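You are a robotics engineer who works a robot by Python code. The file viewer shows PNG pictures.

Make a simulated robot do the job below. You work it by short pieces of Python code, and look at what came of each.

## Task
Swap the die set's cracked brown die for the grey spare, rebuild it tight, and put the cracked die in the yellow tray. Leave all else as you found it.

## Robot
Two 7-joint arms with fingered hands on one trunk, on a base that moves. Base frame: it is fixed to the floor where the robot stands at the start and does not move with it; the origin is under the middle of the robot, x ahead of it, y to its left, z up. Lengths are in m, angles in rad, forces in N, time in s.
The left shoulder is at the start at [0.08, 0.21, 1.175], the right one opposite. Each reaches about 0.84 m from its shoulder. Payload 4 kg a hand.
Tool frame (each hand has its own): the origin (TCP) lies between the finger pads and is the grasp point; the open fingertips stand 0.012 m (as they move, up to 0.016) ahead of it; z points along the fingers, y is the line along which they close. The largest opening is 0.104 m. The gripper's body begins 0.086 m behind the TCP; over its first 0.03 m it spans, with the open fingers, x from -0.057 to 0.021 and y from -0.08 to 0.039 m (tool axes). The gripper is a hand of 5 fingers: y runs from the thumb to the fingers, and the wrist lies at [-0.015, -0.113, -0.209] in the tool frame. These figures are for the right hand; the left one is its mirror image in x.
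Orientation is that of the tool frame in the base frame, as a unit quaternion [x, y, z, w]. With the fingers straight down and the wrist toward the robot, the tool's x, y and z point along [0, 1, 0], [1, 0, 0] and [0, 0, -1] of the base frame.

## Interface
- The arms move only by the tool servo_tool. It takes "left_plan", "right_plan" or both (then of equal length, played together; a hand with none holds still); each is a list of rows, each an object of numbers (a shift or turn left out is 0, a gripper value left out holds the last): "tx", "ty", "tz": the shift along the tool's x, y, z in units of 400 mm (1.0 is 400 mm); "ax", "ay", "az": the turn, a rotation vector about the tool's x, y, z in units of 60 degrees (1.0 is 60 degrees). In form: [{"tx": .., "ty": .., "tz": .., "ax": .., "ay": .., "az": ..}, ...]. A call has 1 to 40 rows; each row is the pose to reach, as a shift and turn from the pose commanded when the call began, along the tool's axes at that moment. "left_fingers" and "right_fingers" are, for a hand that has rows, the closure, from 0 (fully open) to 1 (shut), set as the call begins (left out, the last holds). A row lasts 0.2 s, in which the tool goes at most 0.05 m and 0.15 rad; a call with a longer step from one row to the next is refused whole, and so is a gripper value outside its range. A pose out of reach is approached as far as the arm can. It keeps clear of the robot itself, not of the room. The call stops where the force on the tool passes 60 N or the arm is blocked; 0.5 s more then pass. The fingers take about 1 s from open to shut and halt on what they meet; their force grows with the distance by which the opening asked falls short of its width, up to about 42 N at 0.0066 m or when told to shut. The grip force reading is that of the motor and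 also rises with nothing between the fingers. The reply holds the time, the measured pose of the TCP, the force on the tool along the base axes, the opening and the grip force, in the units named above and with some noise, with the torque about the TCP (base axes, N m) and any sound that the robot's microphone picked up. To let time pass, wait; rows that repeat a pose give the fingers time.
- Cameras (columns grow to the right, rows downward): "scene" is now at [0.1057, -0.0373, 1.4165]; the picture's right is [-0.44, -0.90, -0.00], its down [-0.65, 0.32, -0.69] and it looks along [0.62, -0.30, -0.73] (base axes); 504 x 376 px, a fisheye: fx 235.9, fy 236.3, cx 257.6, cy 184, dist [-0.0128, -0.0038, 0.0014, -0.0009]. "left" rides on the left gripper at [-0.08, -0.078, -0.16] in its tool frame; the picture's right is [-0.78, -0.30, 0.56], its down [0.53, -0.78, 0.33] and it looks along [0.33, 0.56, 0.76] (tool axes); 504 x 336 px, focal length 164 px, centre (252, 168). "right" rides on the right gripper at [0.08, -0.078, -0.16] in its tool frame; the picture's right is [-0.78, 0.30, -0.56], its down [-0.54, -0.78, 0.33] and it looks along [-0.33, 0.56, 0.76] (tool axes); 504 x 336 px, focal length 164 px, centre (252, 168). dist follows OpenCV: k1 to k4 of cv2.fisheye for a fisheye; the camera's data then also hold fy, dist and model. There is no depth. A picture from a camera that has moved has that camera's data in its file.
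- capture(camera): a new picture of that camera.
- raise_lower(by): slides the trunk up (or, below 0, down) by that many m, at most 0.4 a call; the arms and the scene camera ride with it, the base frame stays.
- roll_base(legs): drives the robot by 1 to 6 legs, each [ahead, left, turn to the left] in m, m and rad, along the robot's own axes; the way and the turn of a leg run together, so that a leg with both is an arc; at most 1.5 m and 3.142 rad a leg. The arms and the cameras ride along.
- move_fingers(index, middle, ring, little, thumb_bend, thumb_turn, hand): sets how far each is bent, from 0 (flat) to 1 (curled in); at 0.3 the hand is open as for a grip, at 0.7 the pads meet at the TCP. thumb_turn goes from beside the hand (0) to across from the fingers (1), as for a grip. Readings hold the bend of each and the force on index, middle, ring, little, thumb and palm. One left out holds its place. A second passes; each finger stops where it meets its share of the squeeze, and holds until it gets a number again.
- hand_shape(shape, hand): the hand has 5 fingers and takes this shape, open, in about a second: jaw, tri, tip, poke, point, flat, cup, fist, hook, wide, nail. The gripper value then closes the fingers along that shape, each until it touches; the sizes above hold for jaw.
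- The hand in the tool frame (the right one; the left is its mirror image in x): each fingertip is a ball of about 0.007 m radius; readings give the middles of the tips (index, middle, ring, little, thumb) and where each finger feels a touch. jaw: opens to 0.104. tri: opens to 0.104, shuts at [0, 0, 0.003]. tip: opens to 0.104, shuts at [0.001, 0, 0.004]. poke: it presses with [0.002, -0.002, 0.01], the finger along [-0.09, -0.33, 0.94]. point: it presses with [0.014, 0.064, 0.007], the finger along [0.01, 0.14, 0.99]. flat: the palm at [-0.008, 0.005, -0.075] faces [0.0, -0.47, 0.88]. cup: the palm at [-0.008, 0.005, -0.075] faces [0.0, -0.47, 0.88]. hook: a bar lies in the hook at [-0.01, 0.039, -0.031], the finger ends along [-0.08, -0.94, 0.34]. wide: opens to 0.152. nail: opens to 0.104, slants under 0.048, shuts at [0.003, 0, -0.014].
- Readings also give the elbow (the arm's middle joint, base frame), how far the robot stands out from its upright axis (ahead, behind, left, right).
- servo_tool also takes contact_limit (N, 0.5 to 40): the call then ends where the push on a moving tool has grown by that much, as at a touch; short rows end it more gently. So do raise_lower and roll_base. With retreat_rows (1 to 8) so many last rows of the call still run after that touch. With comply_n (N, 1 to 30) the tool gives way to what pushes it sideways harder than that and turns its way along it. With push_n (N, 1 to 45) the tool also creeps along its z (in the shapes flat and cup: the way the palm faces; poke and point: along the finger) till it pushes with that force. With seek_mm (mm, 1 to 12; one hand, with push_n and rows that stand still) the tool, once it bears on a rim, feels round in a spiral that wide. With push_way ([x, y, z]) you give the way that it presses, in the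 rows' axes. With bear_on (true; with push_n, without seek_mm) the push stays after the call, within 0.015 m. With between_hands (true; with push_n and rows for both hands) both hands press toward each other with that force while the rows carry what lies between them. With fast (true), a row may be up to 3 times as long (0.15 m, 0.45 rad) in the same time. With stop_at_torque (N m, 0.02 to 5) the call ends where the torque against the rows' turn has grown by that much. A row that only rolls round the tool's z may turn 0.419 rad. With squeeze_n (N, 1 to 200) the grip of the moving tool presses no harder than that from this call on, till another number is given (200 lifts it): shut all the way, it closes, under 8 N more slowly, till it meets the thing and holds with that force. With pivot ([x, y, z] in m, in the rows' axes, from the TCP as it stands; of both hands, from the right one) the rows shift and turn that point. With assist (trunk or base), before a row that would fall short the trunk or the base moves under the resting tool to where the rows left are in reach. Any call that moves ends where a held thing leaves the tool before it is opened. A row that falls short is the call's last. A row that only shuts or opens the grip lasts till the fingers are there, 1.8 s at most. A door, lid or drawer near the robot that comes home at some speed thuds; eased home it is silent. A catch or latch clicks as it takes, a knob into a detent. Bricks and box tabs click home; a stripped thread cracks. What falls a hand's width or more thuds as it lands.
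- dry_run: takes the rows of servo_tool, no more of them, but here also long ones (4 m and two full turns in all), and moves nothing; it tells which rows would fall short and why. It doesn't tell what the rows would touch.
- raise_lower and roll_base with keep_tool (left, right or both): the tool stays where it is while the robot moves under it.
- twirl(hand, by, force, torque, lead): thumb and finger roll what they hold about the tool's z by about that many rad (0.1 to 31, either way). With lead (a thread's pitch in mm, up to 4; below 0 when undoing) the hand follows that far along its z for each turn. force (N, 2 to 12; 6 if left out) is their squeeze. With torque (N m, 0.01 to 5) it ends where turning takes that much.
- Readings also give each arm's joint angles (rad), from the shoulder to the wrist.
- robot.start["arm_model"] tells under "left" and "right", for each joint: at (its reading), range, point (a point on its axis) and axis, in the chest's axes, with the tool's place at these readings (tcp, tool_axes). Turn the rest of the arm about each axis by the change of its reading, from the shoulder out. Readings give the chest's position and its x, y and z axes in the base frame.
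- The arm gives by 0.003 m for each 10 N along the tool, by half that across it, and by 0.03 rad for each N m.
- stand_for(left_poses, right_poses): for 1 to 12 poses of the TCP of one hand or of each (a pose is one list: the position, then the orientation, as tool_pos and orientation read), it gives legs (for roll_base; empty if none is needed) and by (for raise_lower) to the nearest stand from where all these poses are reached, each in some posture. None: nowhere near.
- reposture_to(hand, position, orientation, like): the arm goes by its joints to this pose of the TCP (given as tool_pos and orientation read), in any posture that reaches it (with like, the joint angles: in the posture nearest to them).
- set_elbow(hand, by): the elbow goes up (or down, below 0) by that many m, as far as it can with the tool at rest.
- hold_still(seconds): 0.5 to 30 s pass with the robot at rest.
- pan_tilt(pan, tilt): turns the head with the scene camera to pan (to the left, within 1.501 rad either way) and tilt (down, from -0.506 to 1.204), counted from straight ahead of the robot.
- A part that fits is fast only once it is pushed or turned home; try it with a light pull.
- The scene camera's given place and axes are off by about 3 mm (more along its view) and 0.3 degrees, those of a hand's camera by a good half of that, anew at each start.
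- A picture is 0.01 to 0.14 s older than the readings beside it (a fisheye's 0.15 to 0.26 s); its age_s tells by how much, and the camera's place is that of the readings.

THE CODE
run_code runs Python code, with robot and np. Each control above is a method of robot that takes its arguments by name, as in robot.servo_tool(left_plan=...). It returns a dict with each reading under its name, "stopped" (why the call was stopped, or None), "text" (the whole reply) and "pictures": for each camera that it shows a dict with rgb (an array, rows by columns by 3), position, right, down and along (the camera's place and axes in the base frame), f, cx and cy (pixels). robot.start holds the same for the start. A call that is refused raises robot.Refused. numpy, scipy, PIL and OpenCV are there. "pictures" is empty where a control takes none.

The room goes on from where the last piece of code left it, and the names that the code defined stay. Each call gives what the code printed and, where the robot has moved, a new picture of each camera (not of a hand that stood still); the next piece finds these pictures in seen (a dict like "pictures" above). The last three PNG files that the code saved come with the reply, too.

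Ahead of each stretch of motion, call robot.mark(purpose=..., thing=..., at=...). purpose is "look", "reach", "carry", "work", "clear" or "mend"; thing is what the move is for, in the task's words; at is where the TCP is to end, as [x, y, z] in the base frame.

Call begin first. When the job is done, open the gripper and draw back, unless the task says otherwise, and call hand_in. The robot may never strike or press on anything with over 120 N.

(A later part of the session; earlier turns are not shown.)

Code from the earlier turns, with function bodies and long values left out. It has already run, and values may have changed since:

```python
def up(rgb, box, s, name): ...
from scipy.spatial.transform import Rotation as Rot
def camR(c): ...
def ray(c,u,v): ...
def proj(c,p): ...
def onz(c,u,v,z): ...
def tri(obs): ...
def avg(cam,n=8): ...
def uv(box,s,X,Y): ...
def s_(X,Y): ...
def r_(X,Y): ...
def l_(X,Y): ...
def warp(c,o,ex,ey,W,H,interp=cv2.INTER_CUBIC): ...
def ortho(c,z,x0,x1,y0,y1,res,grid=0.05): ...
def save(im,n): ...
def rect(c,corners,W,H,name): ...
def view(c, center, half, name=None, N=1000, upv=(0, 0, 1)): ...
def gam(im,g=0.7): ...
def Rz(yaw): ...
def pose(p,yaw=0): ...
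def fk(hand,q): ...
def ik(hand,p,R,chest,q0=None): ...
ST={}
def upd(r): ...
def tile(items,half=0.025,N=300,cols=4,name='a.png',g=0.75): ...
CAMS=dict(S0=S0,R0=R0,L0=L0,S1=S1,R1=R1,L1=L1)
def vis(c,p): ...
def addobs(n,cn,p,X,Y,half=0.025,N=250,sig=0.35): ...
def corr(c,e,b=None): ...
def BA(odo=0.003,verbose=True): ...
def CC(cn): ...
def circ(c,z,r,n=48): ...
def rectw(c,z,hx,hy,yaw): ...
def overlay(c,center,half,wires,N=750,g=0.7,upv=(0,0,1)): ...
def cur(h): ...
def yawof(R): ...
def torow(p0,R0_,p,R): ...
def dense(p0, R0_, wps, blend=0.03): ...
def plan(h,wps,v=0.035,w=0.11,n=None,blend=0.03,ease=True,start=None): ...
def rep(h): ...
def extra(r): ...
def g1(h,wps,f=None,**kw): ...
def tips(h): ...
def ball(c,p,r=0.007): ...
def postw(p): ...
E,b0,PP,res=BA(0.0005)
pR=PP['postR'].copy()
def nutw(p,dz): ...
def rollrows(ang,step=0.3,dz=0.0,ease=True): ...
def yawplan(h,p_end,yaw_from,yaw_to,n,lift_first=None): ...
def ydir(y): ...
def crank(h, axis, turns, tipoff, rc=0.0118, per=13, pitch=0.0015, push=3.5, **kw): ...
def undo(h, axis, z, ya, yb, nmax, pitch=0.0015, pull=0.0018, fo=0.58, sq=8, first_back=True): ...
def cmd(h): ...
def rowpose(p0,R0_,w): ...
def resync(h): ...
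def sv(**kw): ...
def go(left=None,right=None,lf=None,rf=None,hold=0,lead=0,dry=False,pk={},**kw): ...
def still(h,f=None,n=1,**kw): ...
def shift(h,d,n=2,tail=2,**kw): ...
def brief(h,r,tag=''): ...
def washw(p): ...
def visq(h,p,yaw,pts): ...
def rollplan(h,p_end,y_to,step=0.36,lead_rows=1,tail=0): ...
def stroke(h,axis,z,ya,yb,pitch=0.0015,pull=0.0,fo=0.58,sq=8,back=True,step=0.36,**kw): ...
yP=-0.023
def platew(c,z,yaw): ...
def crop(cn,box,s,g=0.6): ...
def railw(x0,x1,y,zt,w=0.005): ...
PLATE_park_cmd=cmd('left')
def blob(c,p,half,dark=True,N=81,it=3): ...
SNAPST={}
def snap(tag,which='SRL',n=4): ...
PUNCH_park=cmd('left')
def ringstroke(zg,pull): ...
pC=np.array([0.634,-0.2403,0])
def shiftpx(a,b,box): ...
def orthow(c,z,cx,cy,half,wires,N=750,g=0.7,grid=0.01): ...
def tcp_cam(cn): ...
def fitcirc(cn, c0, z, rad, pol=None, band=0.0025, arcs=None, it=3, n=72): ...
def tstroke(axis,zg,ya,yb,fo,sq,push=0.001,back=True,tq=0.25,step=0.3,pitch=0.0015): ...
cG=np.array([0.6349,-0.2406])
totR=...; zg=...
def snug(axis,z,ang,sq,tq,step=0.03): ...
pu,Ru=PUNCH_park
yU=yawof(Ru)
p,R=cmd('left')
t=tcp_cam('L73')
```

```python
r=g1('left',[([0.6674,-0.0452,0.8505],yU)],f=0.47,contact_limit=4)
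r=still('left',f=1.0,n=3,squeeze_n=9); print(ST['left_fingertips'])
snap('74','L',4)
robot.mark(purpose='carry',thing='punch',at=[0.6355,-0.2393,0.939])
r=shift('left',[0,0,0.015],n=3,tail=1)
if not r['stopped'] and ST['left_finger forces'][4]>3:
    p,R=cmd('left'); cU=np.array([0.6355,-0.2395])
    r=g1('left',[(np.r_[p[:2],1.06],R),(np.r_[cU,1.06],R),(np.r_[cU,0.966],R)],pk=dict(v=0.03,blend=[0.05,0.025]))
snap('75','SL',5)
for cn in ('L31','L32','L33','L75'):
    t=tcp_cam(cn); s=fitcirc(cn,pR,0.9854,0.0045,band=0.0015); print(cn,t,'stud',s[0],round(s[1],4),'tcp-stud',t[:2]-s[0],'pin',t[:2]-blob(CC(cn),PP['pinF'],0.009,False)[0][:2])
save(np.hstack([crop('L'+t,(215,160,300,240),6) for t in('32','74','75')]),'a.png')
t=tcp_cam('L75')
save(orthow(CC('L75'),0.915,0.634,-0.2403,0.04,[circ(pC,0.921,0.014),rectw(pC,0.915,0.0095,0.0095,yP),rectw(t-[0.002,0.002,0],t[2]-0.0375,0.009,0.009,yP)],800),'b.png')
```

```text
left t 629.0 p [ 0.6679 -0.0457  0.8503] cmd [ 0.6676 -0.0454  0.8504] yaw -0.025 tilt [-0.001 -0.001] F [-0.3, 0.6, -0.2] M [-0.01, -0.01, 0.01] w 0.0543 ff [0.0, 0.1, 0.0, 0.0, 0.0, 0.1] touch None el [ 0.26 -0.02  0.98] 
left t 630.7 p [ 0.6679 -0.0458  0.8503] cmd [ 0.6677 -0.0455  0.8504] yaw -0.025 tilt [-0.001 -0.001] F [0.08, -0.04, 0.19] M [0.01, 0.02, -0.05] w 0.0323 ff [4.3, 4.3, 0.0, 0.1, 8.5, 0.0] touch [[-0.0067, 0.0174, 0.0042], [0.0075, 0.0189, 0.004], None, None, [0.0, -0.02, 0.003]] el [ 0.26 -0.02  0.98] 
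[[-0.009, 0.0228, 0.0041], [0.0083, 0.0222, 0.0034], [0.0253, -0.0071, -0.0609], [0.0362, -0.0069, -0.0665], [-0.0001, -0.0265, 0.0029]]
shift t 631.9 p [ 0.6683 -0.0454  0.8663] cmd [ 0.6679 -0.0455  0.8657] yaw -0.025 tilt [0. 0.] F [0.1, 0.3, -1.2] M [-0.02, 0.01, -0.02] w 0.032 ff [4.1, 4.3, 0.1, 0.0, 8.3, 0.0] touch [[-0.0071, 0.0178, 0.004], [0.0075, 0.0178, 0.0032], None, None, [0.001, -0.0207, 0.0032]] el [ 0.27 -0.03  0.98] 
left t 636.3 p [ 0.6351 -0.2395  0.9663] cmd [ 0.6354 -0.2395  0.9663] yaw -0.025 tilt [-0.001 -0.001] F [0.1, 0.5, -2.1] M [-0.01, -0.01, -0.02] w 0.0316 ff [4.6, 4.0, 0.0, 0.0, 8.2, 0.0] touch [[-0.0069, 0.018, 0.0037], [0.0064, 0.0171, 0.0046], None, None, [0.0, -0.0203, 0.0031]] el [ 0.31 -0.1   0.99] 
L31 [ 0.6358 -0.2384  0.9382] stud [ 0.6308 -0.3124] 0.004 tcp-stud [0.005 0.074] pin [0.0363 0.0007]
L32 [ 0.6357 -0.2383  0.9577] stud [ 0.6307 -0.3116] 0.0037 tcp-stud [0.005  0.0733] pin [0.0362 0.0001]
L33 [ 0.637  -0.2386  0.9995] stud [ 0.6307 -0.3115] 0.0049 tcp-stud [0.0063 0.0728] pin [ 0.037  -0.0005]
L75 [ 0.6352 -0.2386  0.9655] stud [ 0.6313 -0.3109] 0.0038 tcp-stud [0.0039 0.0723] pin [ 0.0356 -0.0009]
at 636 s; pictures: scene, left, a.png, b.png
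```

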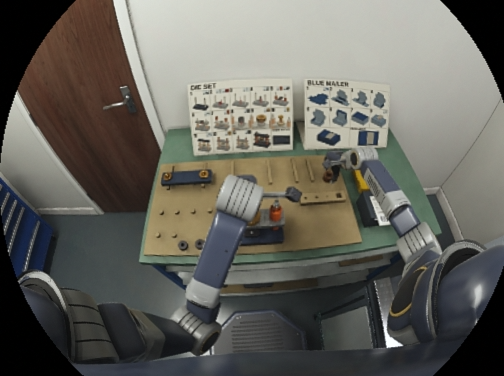

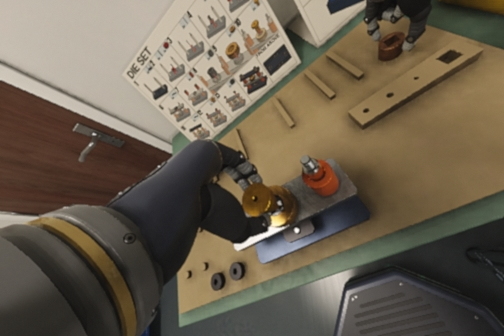

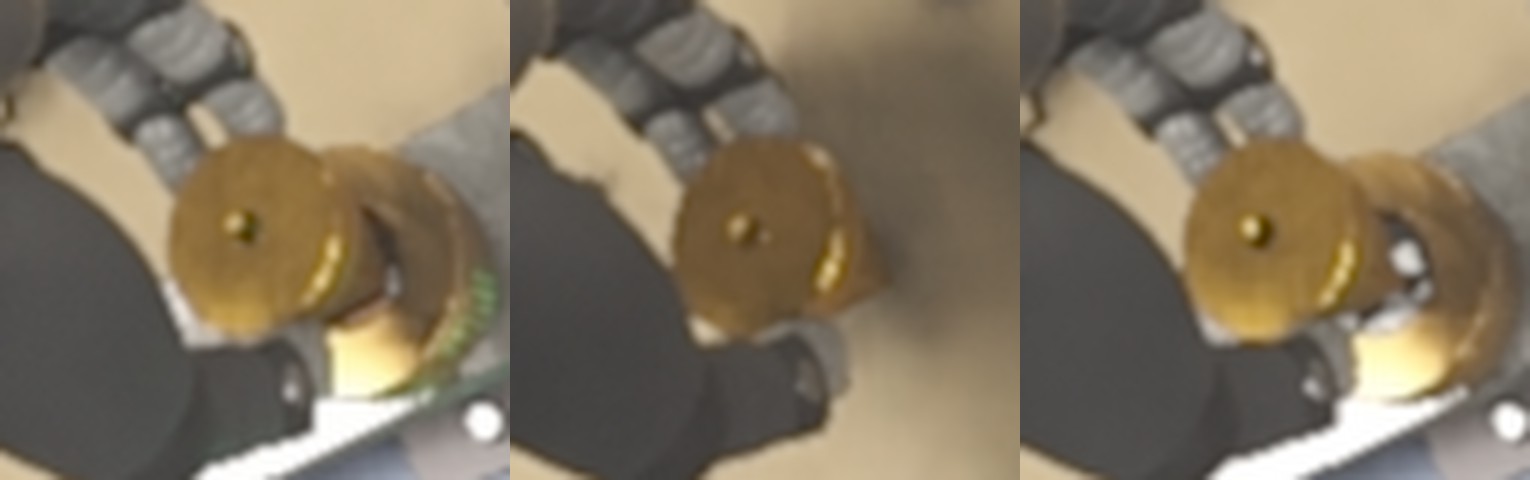

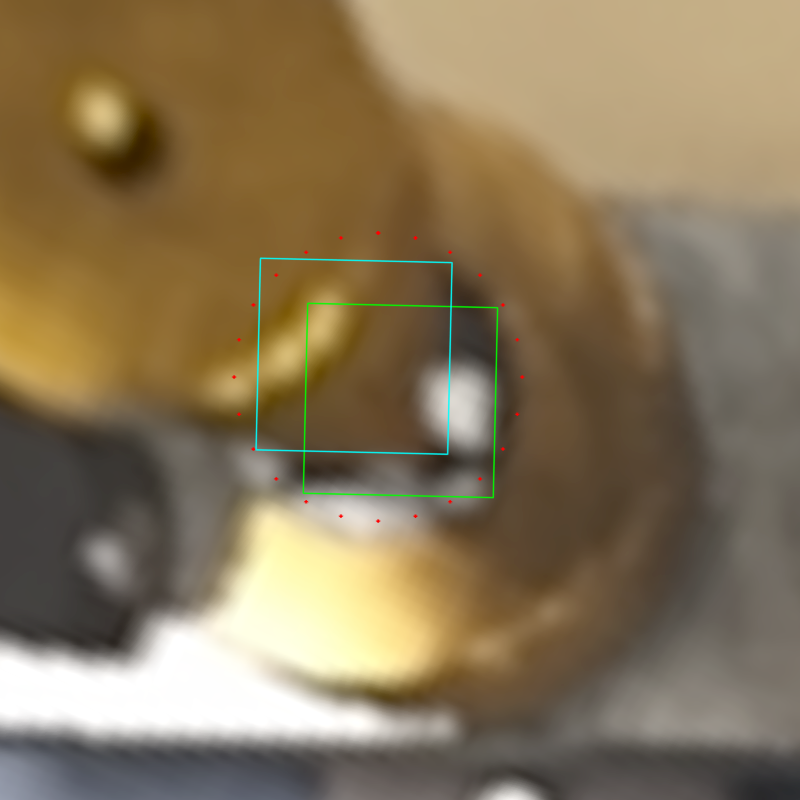

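```python
print(cmd('left'), cur('left'))
print(sorted(CAMS.keys()))
```

```text
(array([ 0.6354, -0.2395,  0.9663]), Rotation.from_matrix(array([[ 0.0254,  0.9997, -0.0008],
                            [ 0.9997, -0.0254, -0.0008],
                            [-0.0008, -0.0008, -1.    ]]))) (array([ 0.6351, -0.2395,  0.9663]), Rotation.from_matrix(array([[ 0.0255,  0.9997, -0.0014],
                            [ 0.9997, -0.0255, -0.0014],
                            [-0.0014, -0.0014, -1.    ]])))
['L0', 'L1', 'L10', 'L11', 'L12', 'L13', 'L14', 'L15', 'L16', 'L17', 'L18', 'L19', 'L2', 'L20', 'L21', 'L22', 'L23', 'L24', 'L25', 'L26', 'L27', 'L28', 'L29', 'L3', 'L30', 'L31', 'L32', 'L33', 'L34', 'L35', 'L36', 'L37', 'L38', 'L39', 'L4', 'L40', 'L41', 'L42', 'L43', 'L44', 'L45', 'L46', 'L47', 'L48', 'L49', 'L5', 'L50', 'L51', 'L52', 'L53', 'L54', 'L55', 'L56', 'L57', 'L58', 'L59', 'L6', 'L60', 'L61', 'L62', 'L63', 'L64', 'L65', 'L66', 'L67', 'L68', 'L69', 'L7', 'L70', 'L71', 'L72', 'L73', 'L74', 'L75', 'L8', 'L9', 'R0', 'R1', 'R10', 'R13', 'R14', 'R15', 'R16', 'R17', 'R18', 'R2', 'R21', 'R22', 'R23', 'R24', 'R25', 'R26', 'R27', 'R29', 'R3', 'R30', 'R31', 'R32', 'R33', 'R34', 'R35', 'R37', 'R38', 'R39', 'R4', 'R40', 'R41', 'R42', 'R43', 'R45', 'R46', 'R47', 'R48', 'R49', 'R5', 'R50', 'R51', 'R52', 'R53', 'R54', 'R55', 'R56', 'R57', 'R58', 'R59', 'R6', 'R60', 'R62', 'R63', 'R64', 'R65', 'R66', 'R67', 'R7', 'R8', 'R9', 'S0', 'S1', 'S2', 'S21', 'S29', 'S30', 'S33', 'S37', 'S38', 'S39', 'S43', 'S45', 'S59', 'S62', 'S66', 'S67', 'S69', 'S71', 'S75']
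at 636 s; pictures: none, as the robot has not moved
```

```python
snap('76','SRL',4)
for t in ['30','31','32','33','75','76']:
    if t in SNAPST: print(t, SNAPST[t]['left_tool_pos'], round(yawof(Rot.from_quat(SNAPST[t]['left_orientation'])),3), SNAPST[t]['left_gripper_width'], tcp_cam('L'+t))
save(np.hstack([crop('L31',(130,60,380,300),3),crop('L76',(130,60,380,300),3)]),'a.png')
save(crop('S76',(0,0,504,376),2),'b.png')
save(crop('R76',(0,0,504,336),2),'c.png')
```

```text
75 [0.6351, -0.2395, 0.9663] -0.025 0.0316 [ 0.6352 -0.2386  0.9655]
76 [0.6351, -0.2395, 0.9663] -0.025 0.0316 [ 0.6352 -0.2386  0.9655]
at 636 s; pictures: a.png, b.png, c.png
```

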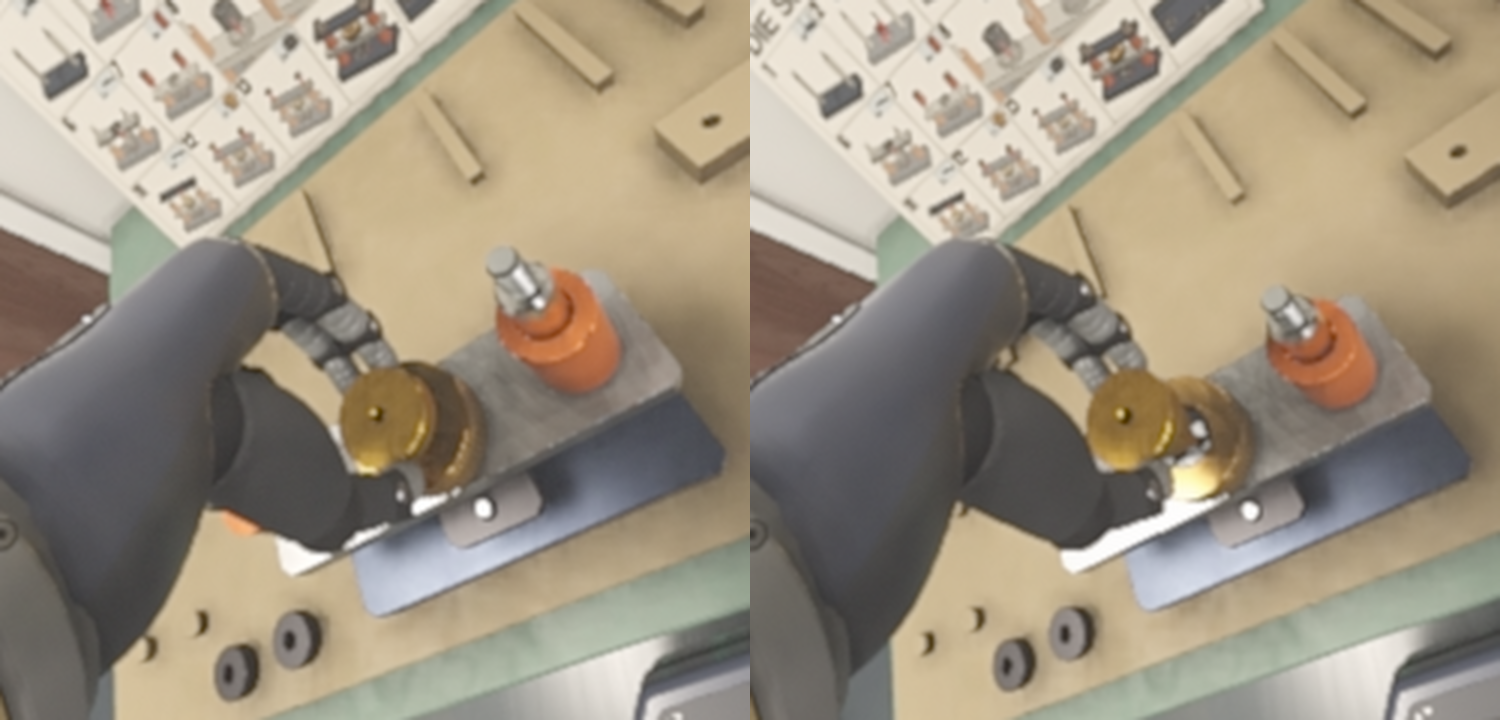

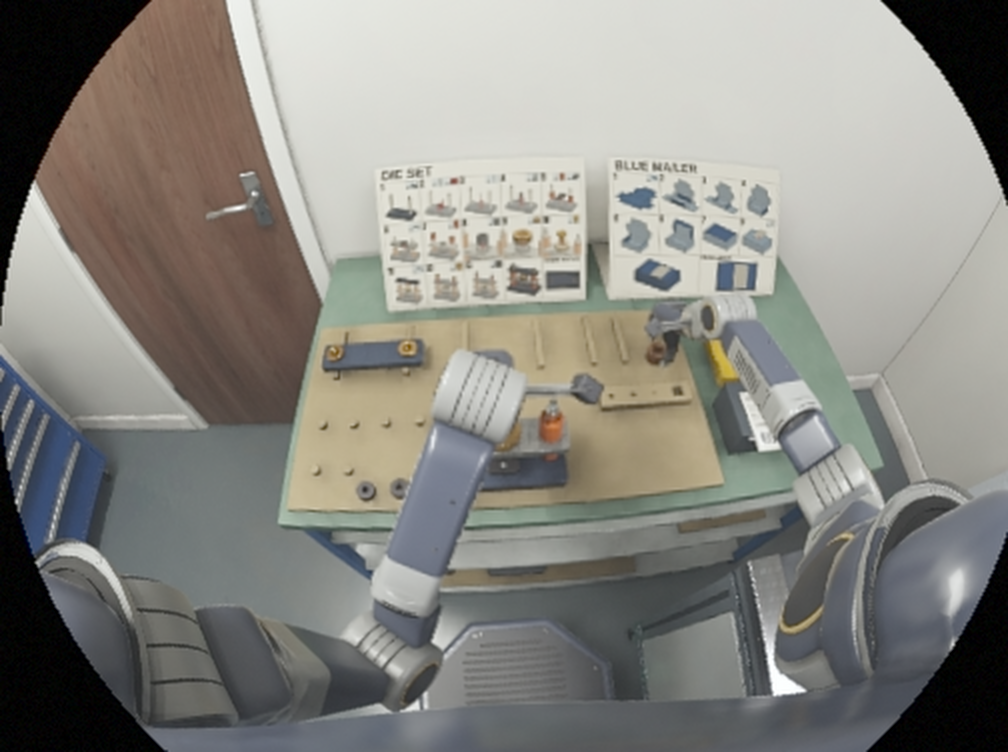

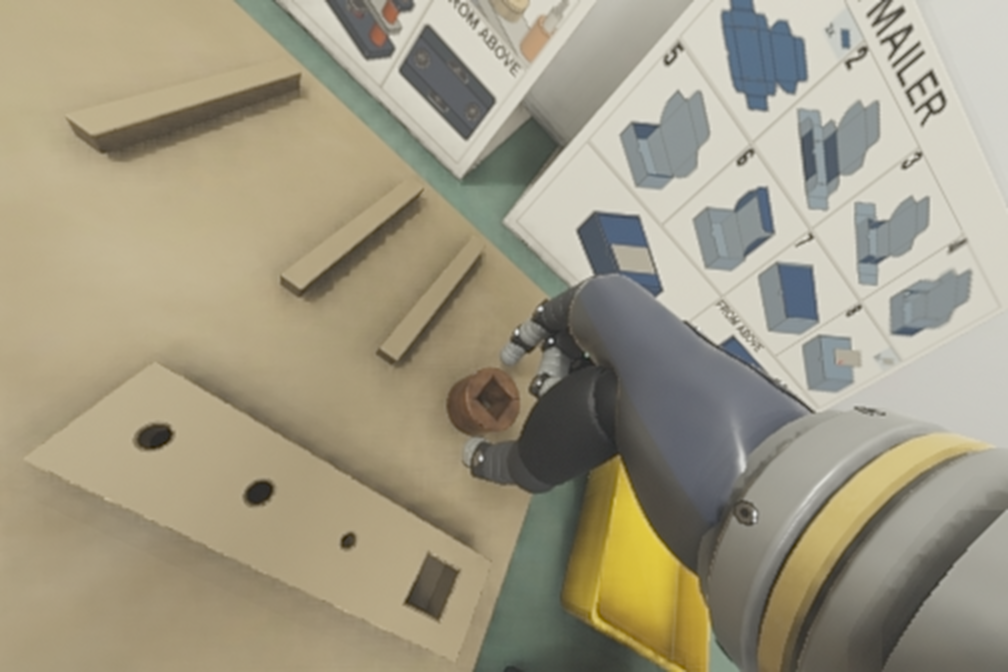

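```python
robot.mark(purpose='carry',thing='punch',at=[0.636,-0.2393,0.9385])
r=g1('left',[(np.array([0.636,-0.2393,0.959]),-0.025),(np.array([0.636,-0.2393,0.9375]),-0.025)],pk=dict(v=0.002,blend=0.003,ease=False),contact_limit=3.5)
print(r['stopped'])
snap('77','L',4)
print(tcp_cam('L77'),tcp_cam('L31'),tcp_cam('L32'))
save(np.hstack([crop('L31',(200,130,340,260),5),crop('L77',(200,130,340,260),5)]),'a.png')
```

```text
left t 639.6 p [ 0.6361 -0.2391  0.9383] cmd [ 0.6361 -0.2393  0.9376] yaw -0.028 tilt [-0.    -0.003] F [-1.4, 0.2, 2.0] M [0.02, 0.03, -0.05] w 0.0314 ff [4.2, 4.4, 0.0, 0.0, 9.1, 0.0] touch [[-0.0075, 0.0179, 0.0034], [0.0062, 0.0173, 0.0039], None, None, [-0.0018, -0.0214, 0.0029]] el [ 0.31 -0.08  0.99] 
None
[ 0.6368 -0.239   0.9385] [ 0.6358 -0.2384  0.9382] [ 0.6357 -0.2383  0.9577]
at 640 s; pictures: scene, left, a.png
```

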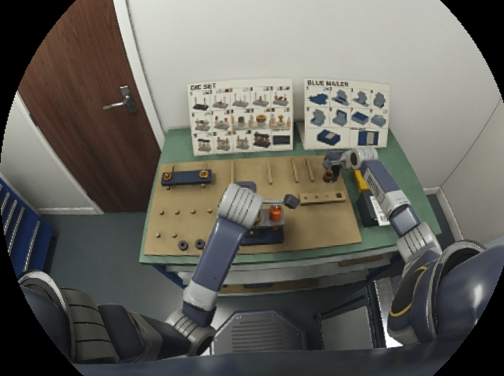

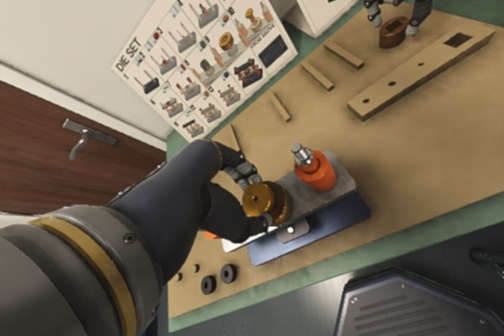

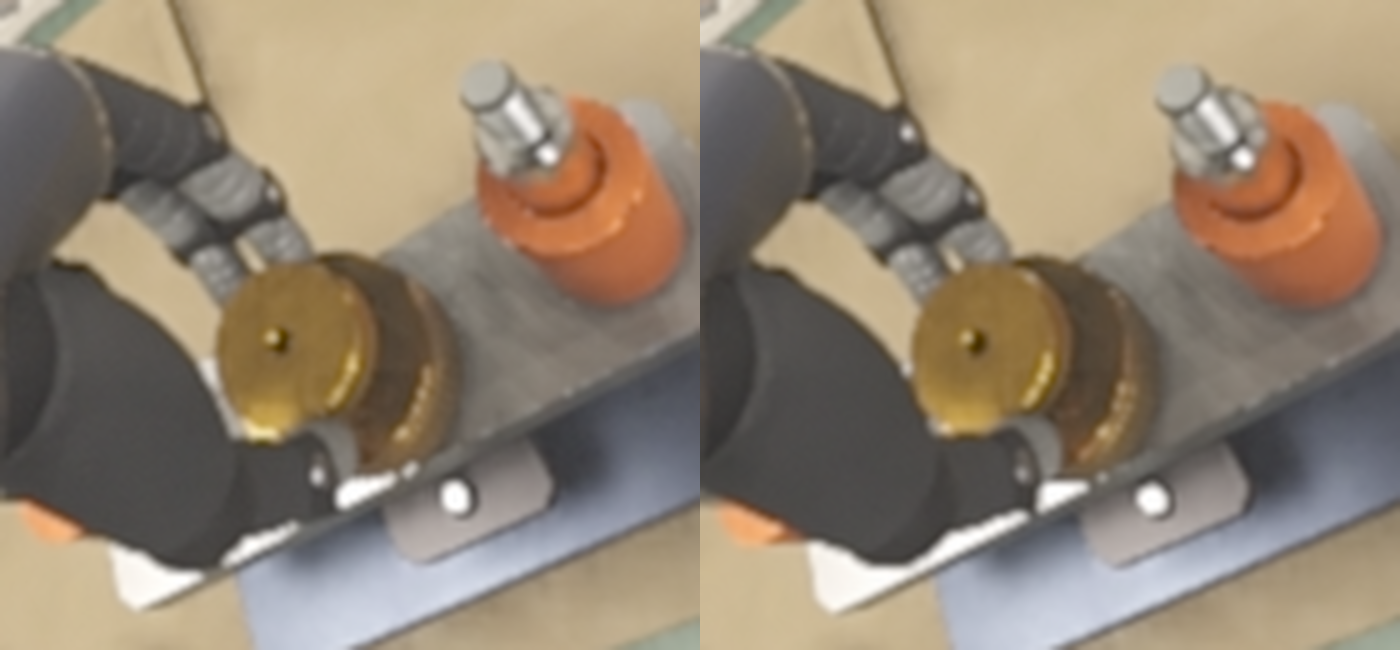

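```python
for t in range(23,32):
    c=CC('L%d'%t); print(t,tcp_cam('L%d'%t))
print(PLATE_park_cmd)
robot.mark(purpose='clear',thing='punch',at=[0.636,-0.2393,0.975])
r=g1('left',[(np.array([0.636,-0.2393,0.975]),-0.025)],f=0.35,lead=2,pk=dict(v=0.02))
snap('78','L',4)
save(np.hstack([crop('L30',(180,110,360,280),4),crop('L78',(180,110,360,280),4)]),'a.png')
print(tcp_cam('L78'))
```

```text
23 [ 0.6355 -0.2407  0.961 ]
24 [ 0.6353 -0.24    0.9733]
25 [ 0.6356 -0.2403  0.9451]
26 [ 0.6356 -0.2393  0.9606]
27 [ 0.635  -0.2385  1.0003]
28 [ 0.8635 -0.0091  0.838 ]
29 [ 0.8603 -0.0086  0.8287]
30 [ 0.6364 -0.2378  0.9685]
31 [ 0.6358 -0.2384  0.9382]
(array([ 0.8616, -0.0077,  0.828 ]), Rotation.from_matrix(array([[ 0.0183,  0.9998, -0.0006],
                            [ 0.9998, -0.0183,  0.0009],
                            [ 0.0009, -0.0006, -1.    ]])))
left t 642.4 p [ 0.6361 -0.2395  0.9743] cmd [ 0.636  -0.2394  0.9748] yaw -0.028 tilt [-0.001 -0.001] F [0.6, -0.2, 0.0] M [0.02, -0.01, -0.01] w 0.0688 ff [0.0, 0.0, 0.1, 0.1, 0.1, 0.0] touch None el [ 0.31 -0.1   1.  ] 
[ 0.6357 -0.2389  0.9744]
at 642 s; pictures: scene, left, a.png
```

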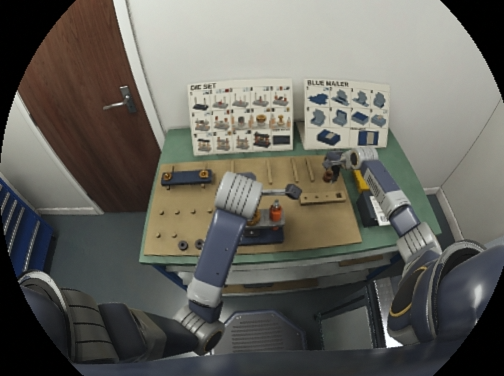

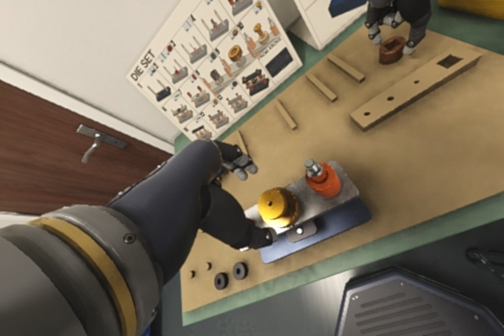

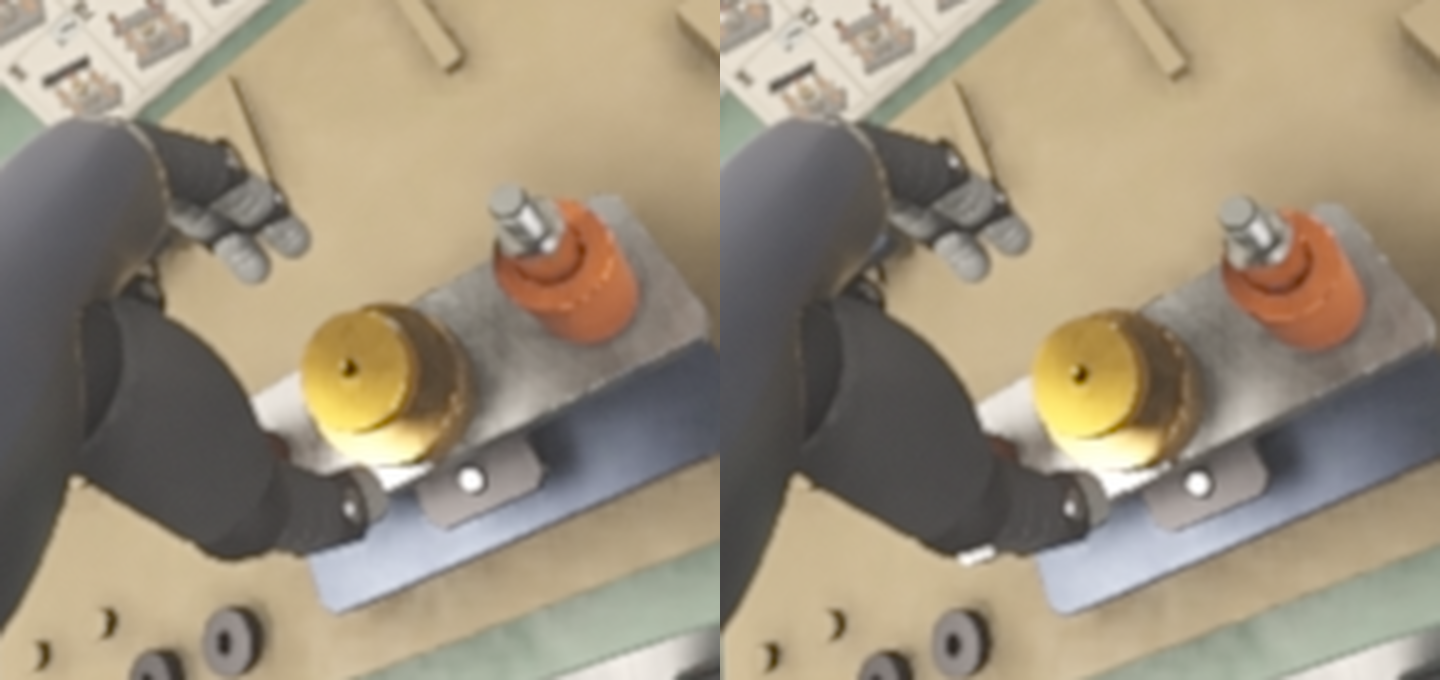

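```python
c=CC('L78'); 
save(np.hstack([overlay(CC('L30'),np.r_[pC[:2],0.935],0.04,[circ(pC,0.943,0.0175),circ(pC,0.921,0.025)],N=600),overlay(c,np.r_[pC[:2],0.935],0.04,[circ(pC,0.943,0.0175),circ(pC,0.921,0.025)],N=600)]),'a.png')
robot.mark(purpose='reach',thing='top plate',at=[0.8616,-0.0077,0.828])
r=g1('left',[(np.array([0.645,-0.236,1.02]),-0.025),(np.array([0.76,-0.13,1.02]),-0.02),(np.array([0.8616,-0.0077,0.93]),-0.018),(np.array([0.8616,-0.0077,0.868]),-0.018)],f=0.3,pk=dict(v=0.038,blend=0.035))
snap('79','SL',4)
print(tcp_cam('L79'))
save(np.hstack([crop('L29',(100,40,400,300),2.5),crop('L79',(100,40,400,300),2.5)]),'b.png')
```

```text
left t 645.9 p [ 0.861  -0.0079  0.8681] cmd [ 0.8614 -0.0078  0.868 ] yaw -0.020 tilt [-0.    -0.003] F [0.5, 0.2, -0.3] M [0.02, 0.01, -0.02] w 0.0731 ff [0.0, 0.1, 0.0, 0.0, 0.0, 0.0] touch None el [ 0.46 -0.07  1.05] 
[ 0.8624 -0.0083  0.8682]
at 646 s; pictures: scene, left, a.png, b.png
```

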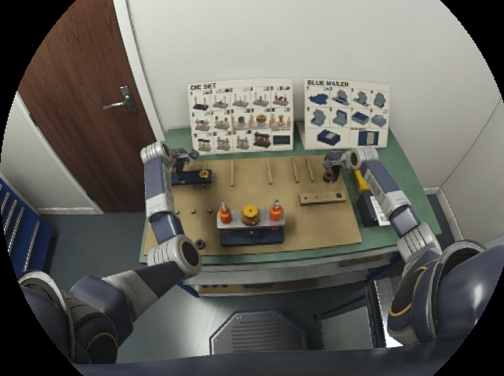

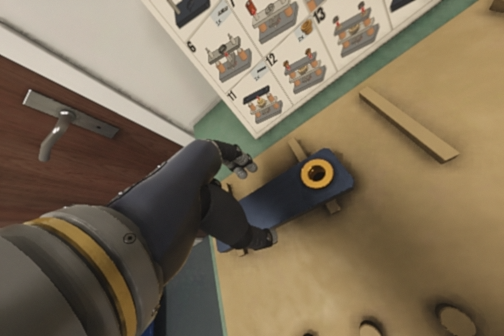

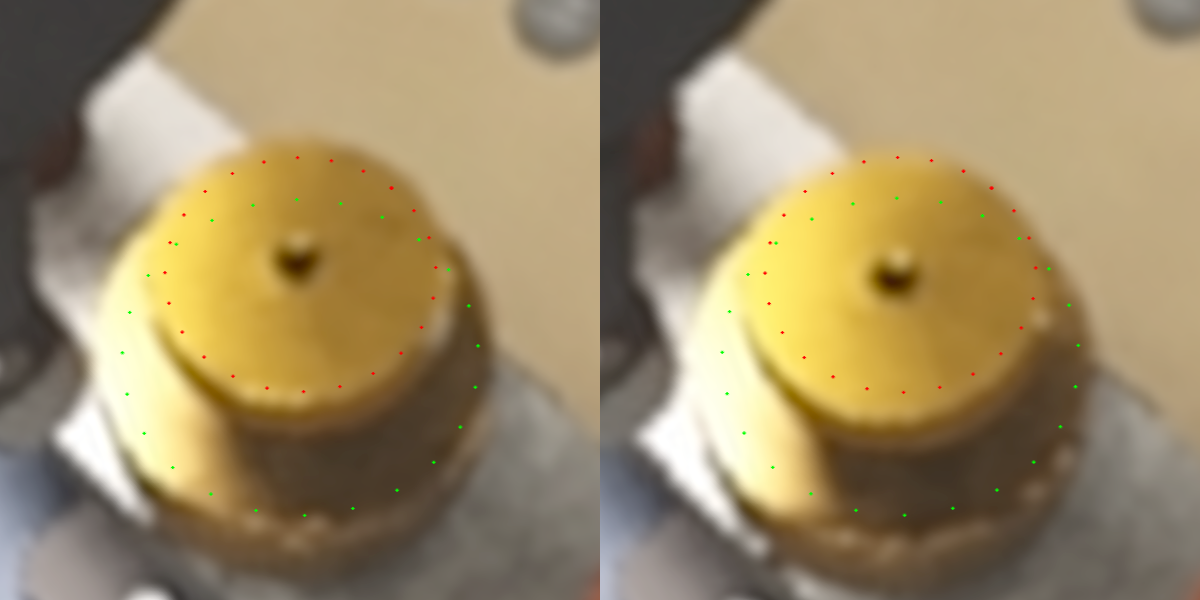

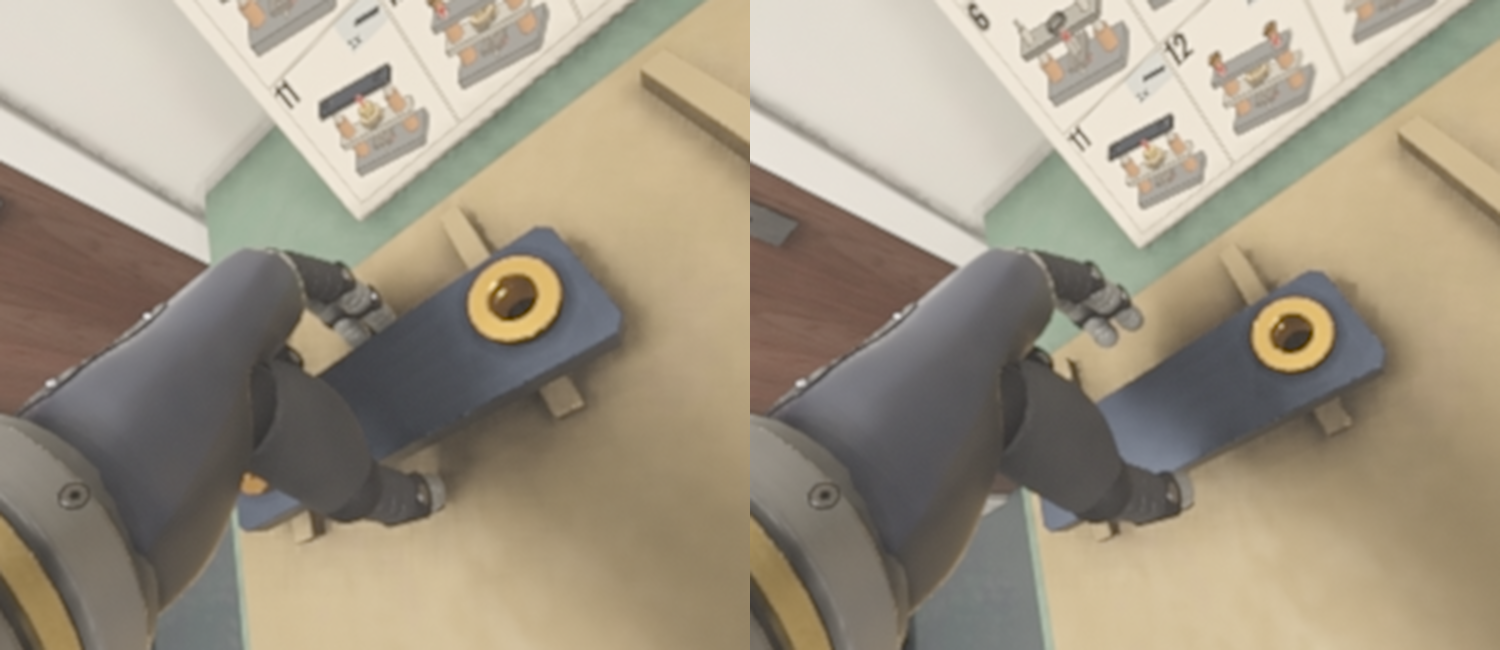

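```python
for cn,z,c0 in [('L28',0.838+0.0205,(0.862,-0.081)),('L29',0.849,(0.860,-0.080)),('L79',0.849,(0.860,-0.080))]:
    t=tcp_cam(cn)
    a=fitcirc(cn,c0,z,0.0175,pol=-1,band=0.004); b=fitcirc(cn,a[0],z,0.0085,pol=1,band=0.002)
    print(cn,t,a,b,'rel',a[0]-t[:2])
for cn,dz in [('L25',0),('L26',0.0155),('L27',0.055)]:
    t=tcp_cam(cn); z=0.9675+max(0,t[2]-0.9465)
    a=fitcirc(cn,pR,z,0.0175,pol=-1,band=0.004); print(cn,t,z,a,'rel',a[0]-t[:2])
ims=[orthow(CC(cn),0.841,0.861,-0.035,0.08,[rectw((0.8616,-0.0077),0.841,0.0275,0.1,-0.02),circ((0.860,-0.0797),0.849,0.0175)],N=700) for cn in ('L29','L79')]
save(np.hstack(ims),'a.png')
save(np.hstack([overlay(CC('S79'),(0.86,-0.008,0.84),0.13,[rectw((0.8616,-0.0077),0.841,0.0275,0.1,-0.02)],N=700),overlay(CC('S76'),(0.86,-0.008,0.84),0.13,[rectw((0.8616,-0.0077),0.841,0.0275,0.1,-0.02)],N=700)]),'b.png')
```

```text
L28 [ 0.8635 -0.0091  0.838 ] (array([ 0.8574, -0.0822]), np.float64(0.016742040686759867), np.float64(0.17157080720015627)) (array([ 0.8573, -0.0825]), np.float64(0.009333088882655431), np.float64(0.273117957769703)) rel [-0.0061 -0.0731]
L29 [ 0.8603 -0.0086  0.8287] (array([ 0.857, -0.081]), np.float64(0.017166011246913675), np.float64(0.1732711488792234)) (array([ 0.8569, -0.0813]), np.float64(0.009587414776844234), np.float64(0.2573263985694537)) rel [-0.0034 -0.0724]
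L79 [ 0.8624 -0.0083  0.8682] (array([ 0.8573, -0.0807]), np.float64(0.0172446640837402), np.float64(0.18266648170905087)) (array([ 0.8571, -0.0808]), np.float64(0.009460880605086331), np.float64(0.2874468619818511)) rel [-0.005  -0.0725]
L25 [ 0.6356 -0.2403  0.9451] 0.9675 (array([ 0.6318, -0.3123]), np.float64(0.017169939232120422), np.float64(0.20517986223661674)) rel [-0.0038 -0.072 ]
L26 [ 0.6356 -0.2393  0.9606] 0.9815740237062397 (array([ 0.6307, -0.3124]), np.float64(0.01695683776086745), np.float64(0.19916946926141058)) rel [-0.0049 -0.0731]
L27 [ 0.635  -0.2385  1.0003] 1.0213012153543968 (array([ 0.6295, -0.3115]), np.float64(0.016795772784213552), np.float64(0.18585727961773799)) rel [-0.0055 -0.073 ]
at 646 s; pictures: a.png, b.png
```

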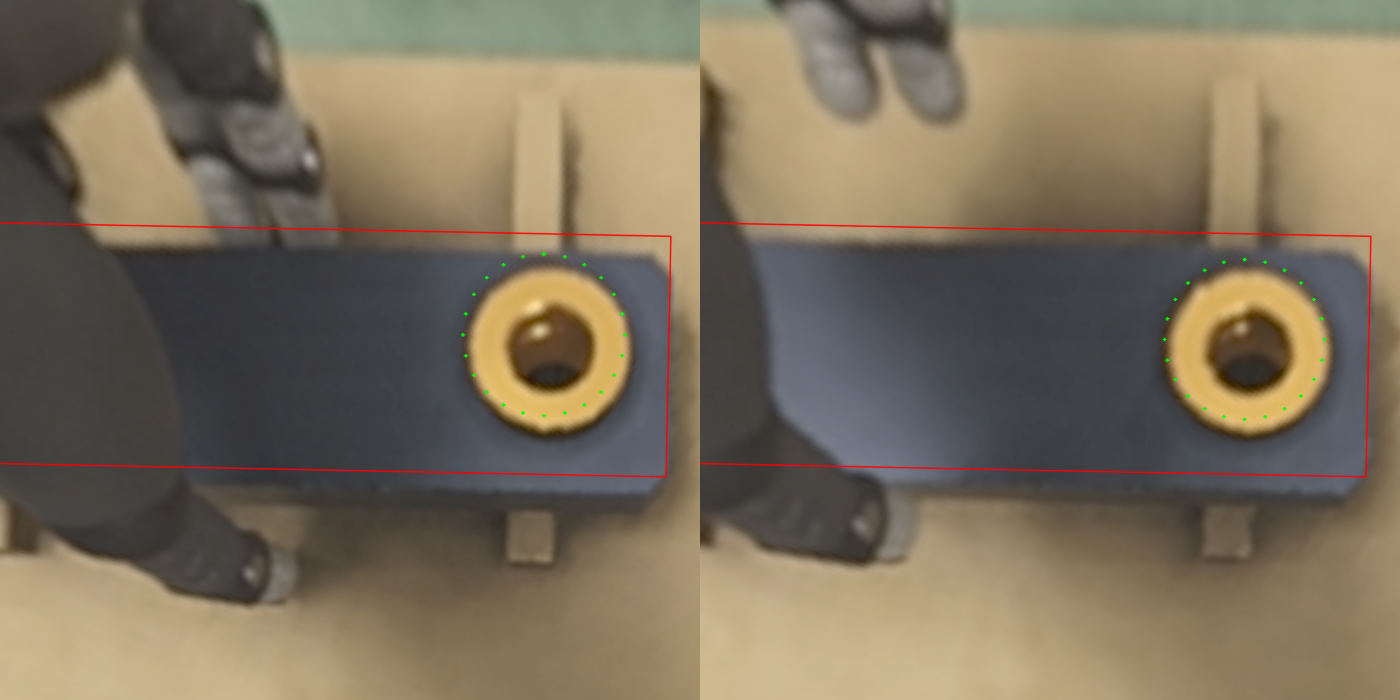

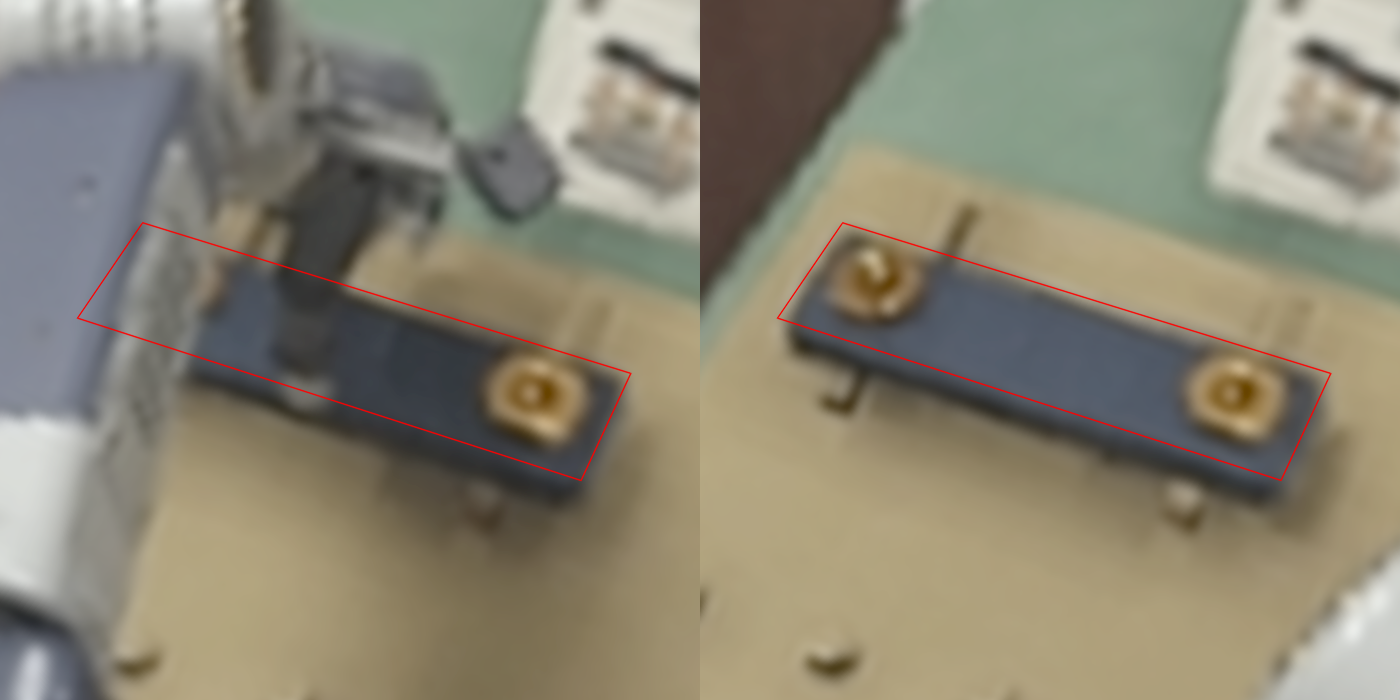

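```python
robot.mark(purpose='reach',thing='top plate',at=[0.8603,-0.0086,0.828])
r=g1('left',[(np.array([0.8603,-0.0086,0.828]),-0.02)],pk=dict(v=0.014))
r=still('left',f=1.0,n=1,squeeze_n=28)
snap('80','L',4)
t=tcp_cam('L80'); a=fitcirc('L80',(0.857,-0.081),0.849,0.0175,pol=-1,band=0.004); print(t,a,a[0]-t[:2])
print(tips('left'))
save(np.hstack([crop('L25',(100,40,400,300),2.5),crop('L80',(100,40,400,300),2.5)]),'b.png')
```

```text
left t 647.3 p [ 0.8598 -0.0088  0.8279] cmd [ 0.8602 -0.0087  0.828 ] yaw -0.020 tilt [ 0.003 -0.003] F [0.5, -0.1, -0.5] M [0.01, 0.04, -0.02] w 0.0731 ff [0.1, 0.1, 0.0, 0.0, 0.0, 0.0] touch None el [ 0.45 -0.07  1.05] 
left t 648.6 p [ 0.8605 -0.0076  0.8269] cmd [ 0.8603 -0.0083  0.8277] yaw -0.020 tilt [-0.    -0.003] F [0.33, -0.44, -0.04] M [0.04, -0.06, -0.04] w 0.049 ff [10.7, 10.7, 0.0, 0.0, 21.8, 0.0] touch [[-0.0093, 0.0263, 0.0041], [0.0091, 0.0271, 0.0042], None, None, [0.0001, -0.0293, 0.0035]] el [ 0.45 -0.07  1.04] 
[ 0.8614 -0.0079  0.829 ] (array([ 0.8577, -0.0805]), np.float64(0.017264419064179574), np.float64(0.17715019226399092)) [-0.0037 -0.0727]
[[ 0.8928 -0.0175  0.823 ]
 [ 0.8926  0.0014  0.8232]
 [ 0.8544  0.0172  0.8844]
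 [ 0.8534  0.0288  0.8908]
 [ 0.8276 -0.0071  0.8246]]
at 649 s; pictures: scene, left, b.png
```

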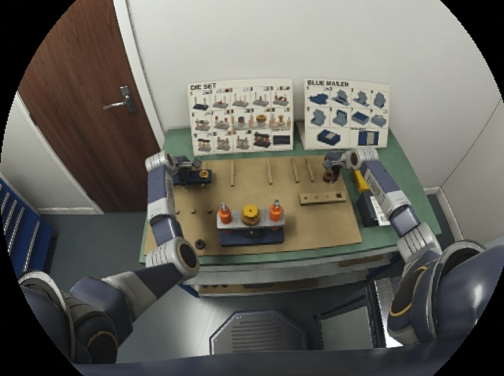

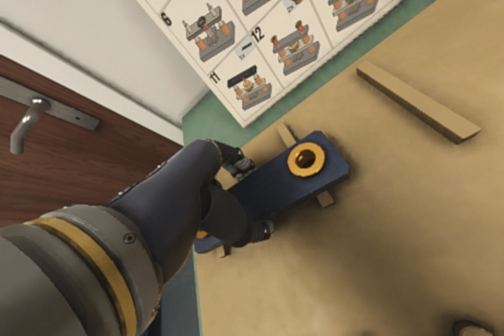

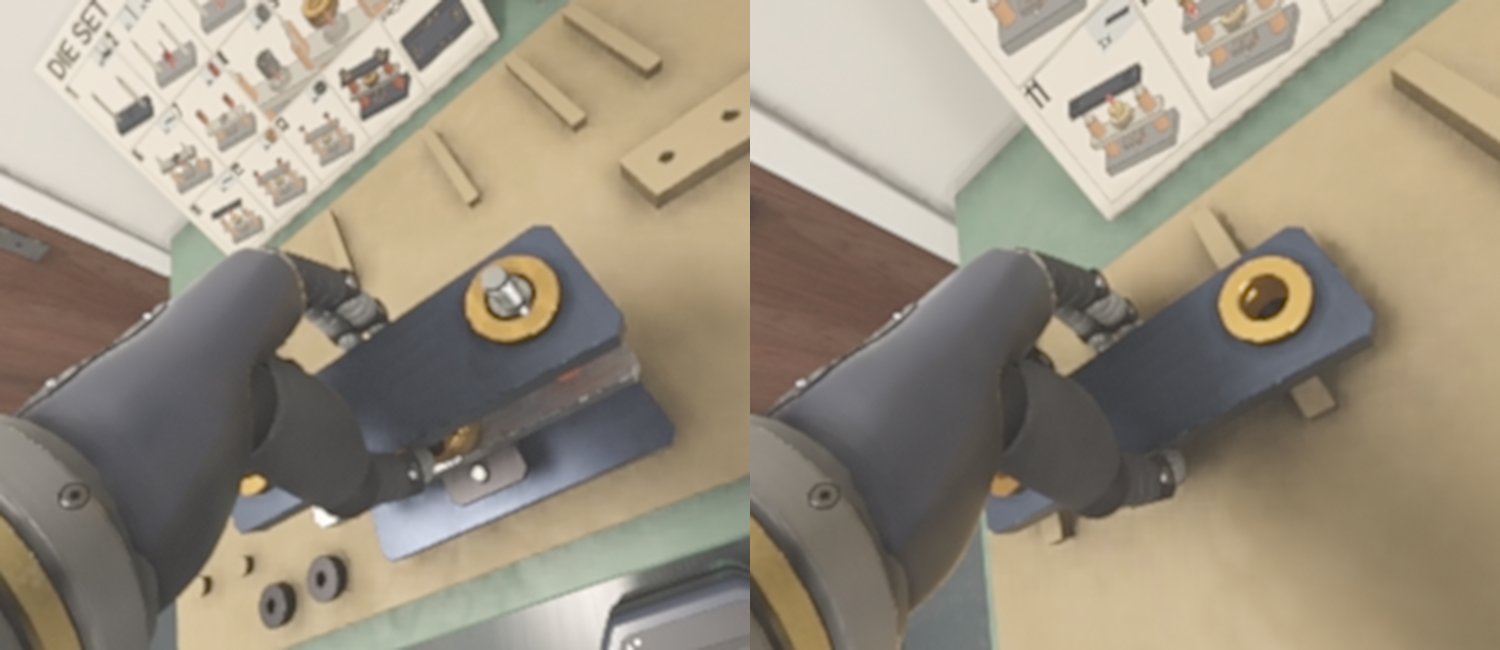

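```python
robot.mark(purpose='carry',thing='top plate',at=[0.6347,-0.2408,0.9465])
r=g1('left',[(np.array([0.8603,-0.0086,0.848]),-0.02)],pk=dict(v=0.007))
snap('81','L',4)
t=tcp_cam('L81'); a=fitcirc('L81',(0.857,-0.081),t[2]+0.0205,0.0175,pol=-1,band=0.004); print(t,a,a[0]-t[:2])
print(ST['left_fingertips'])
save(np.hstack([crop('L28',(100,40,400,300),2.5),crop('L81',(100,40,400,300),2.5)]),'b.png')
```

```text
left t 650.8 p [ 0.8603 -0.009   0.847 ] cmd [ 0.8603 -0.0087  0.8484] yaw -0.020 tilt [-0.    -0.003] F [-0.2, 0.2, -14.4] M [0.03, 0.02, 0.04] w 0.0424 ff [13.4, 12.9, 0.0, 0.1, 26.6, 0.0] touch [[-0.0093, 0.0275, 0.0045], [0.0078, 0.0265, 0.004], None, None, [-0.0015, -0.029, 0.0036]] el [ 0.45 -0.07  1.05] 
[ 0.8621 -0.0081  0.8468] (array([ 0.8579, -0.081 ]), np.float64(0.017174660231474737), np.float64(0.15962052602071808)) [-0.0042 -0.0729]
[[-0.0092, 0.03, 0.0039], [0.0086, 0.0308, 0.0042], [0.025, -0.0036, -0.0656], [0.0368, -0.0065, -0.0723], [-0.0008, -0.0344, 0.0032]]
at 651 s; pictures: scene, left, b.png
```

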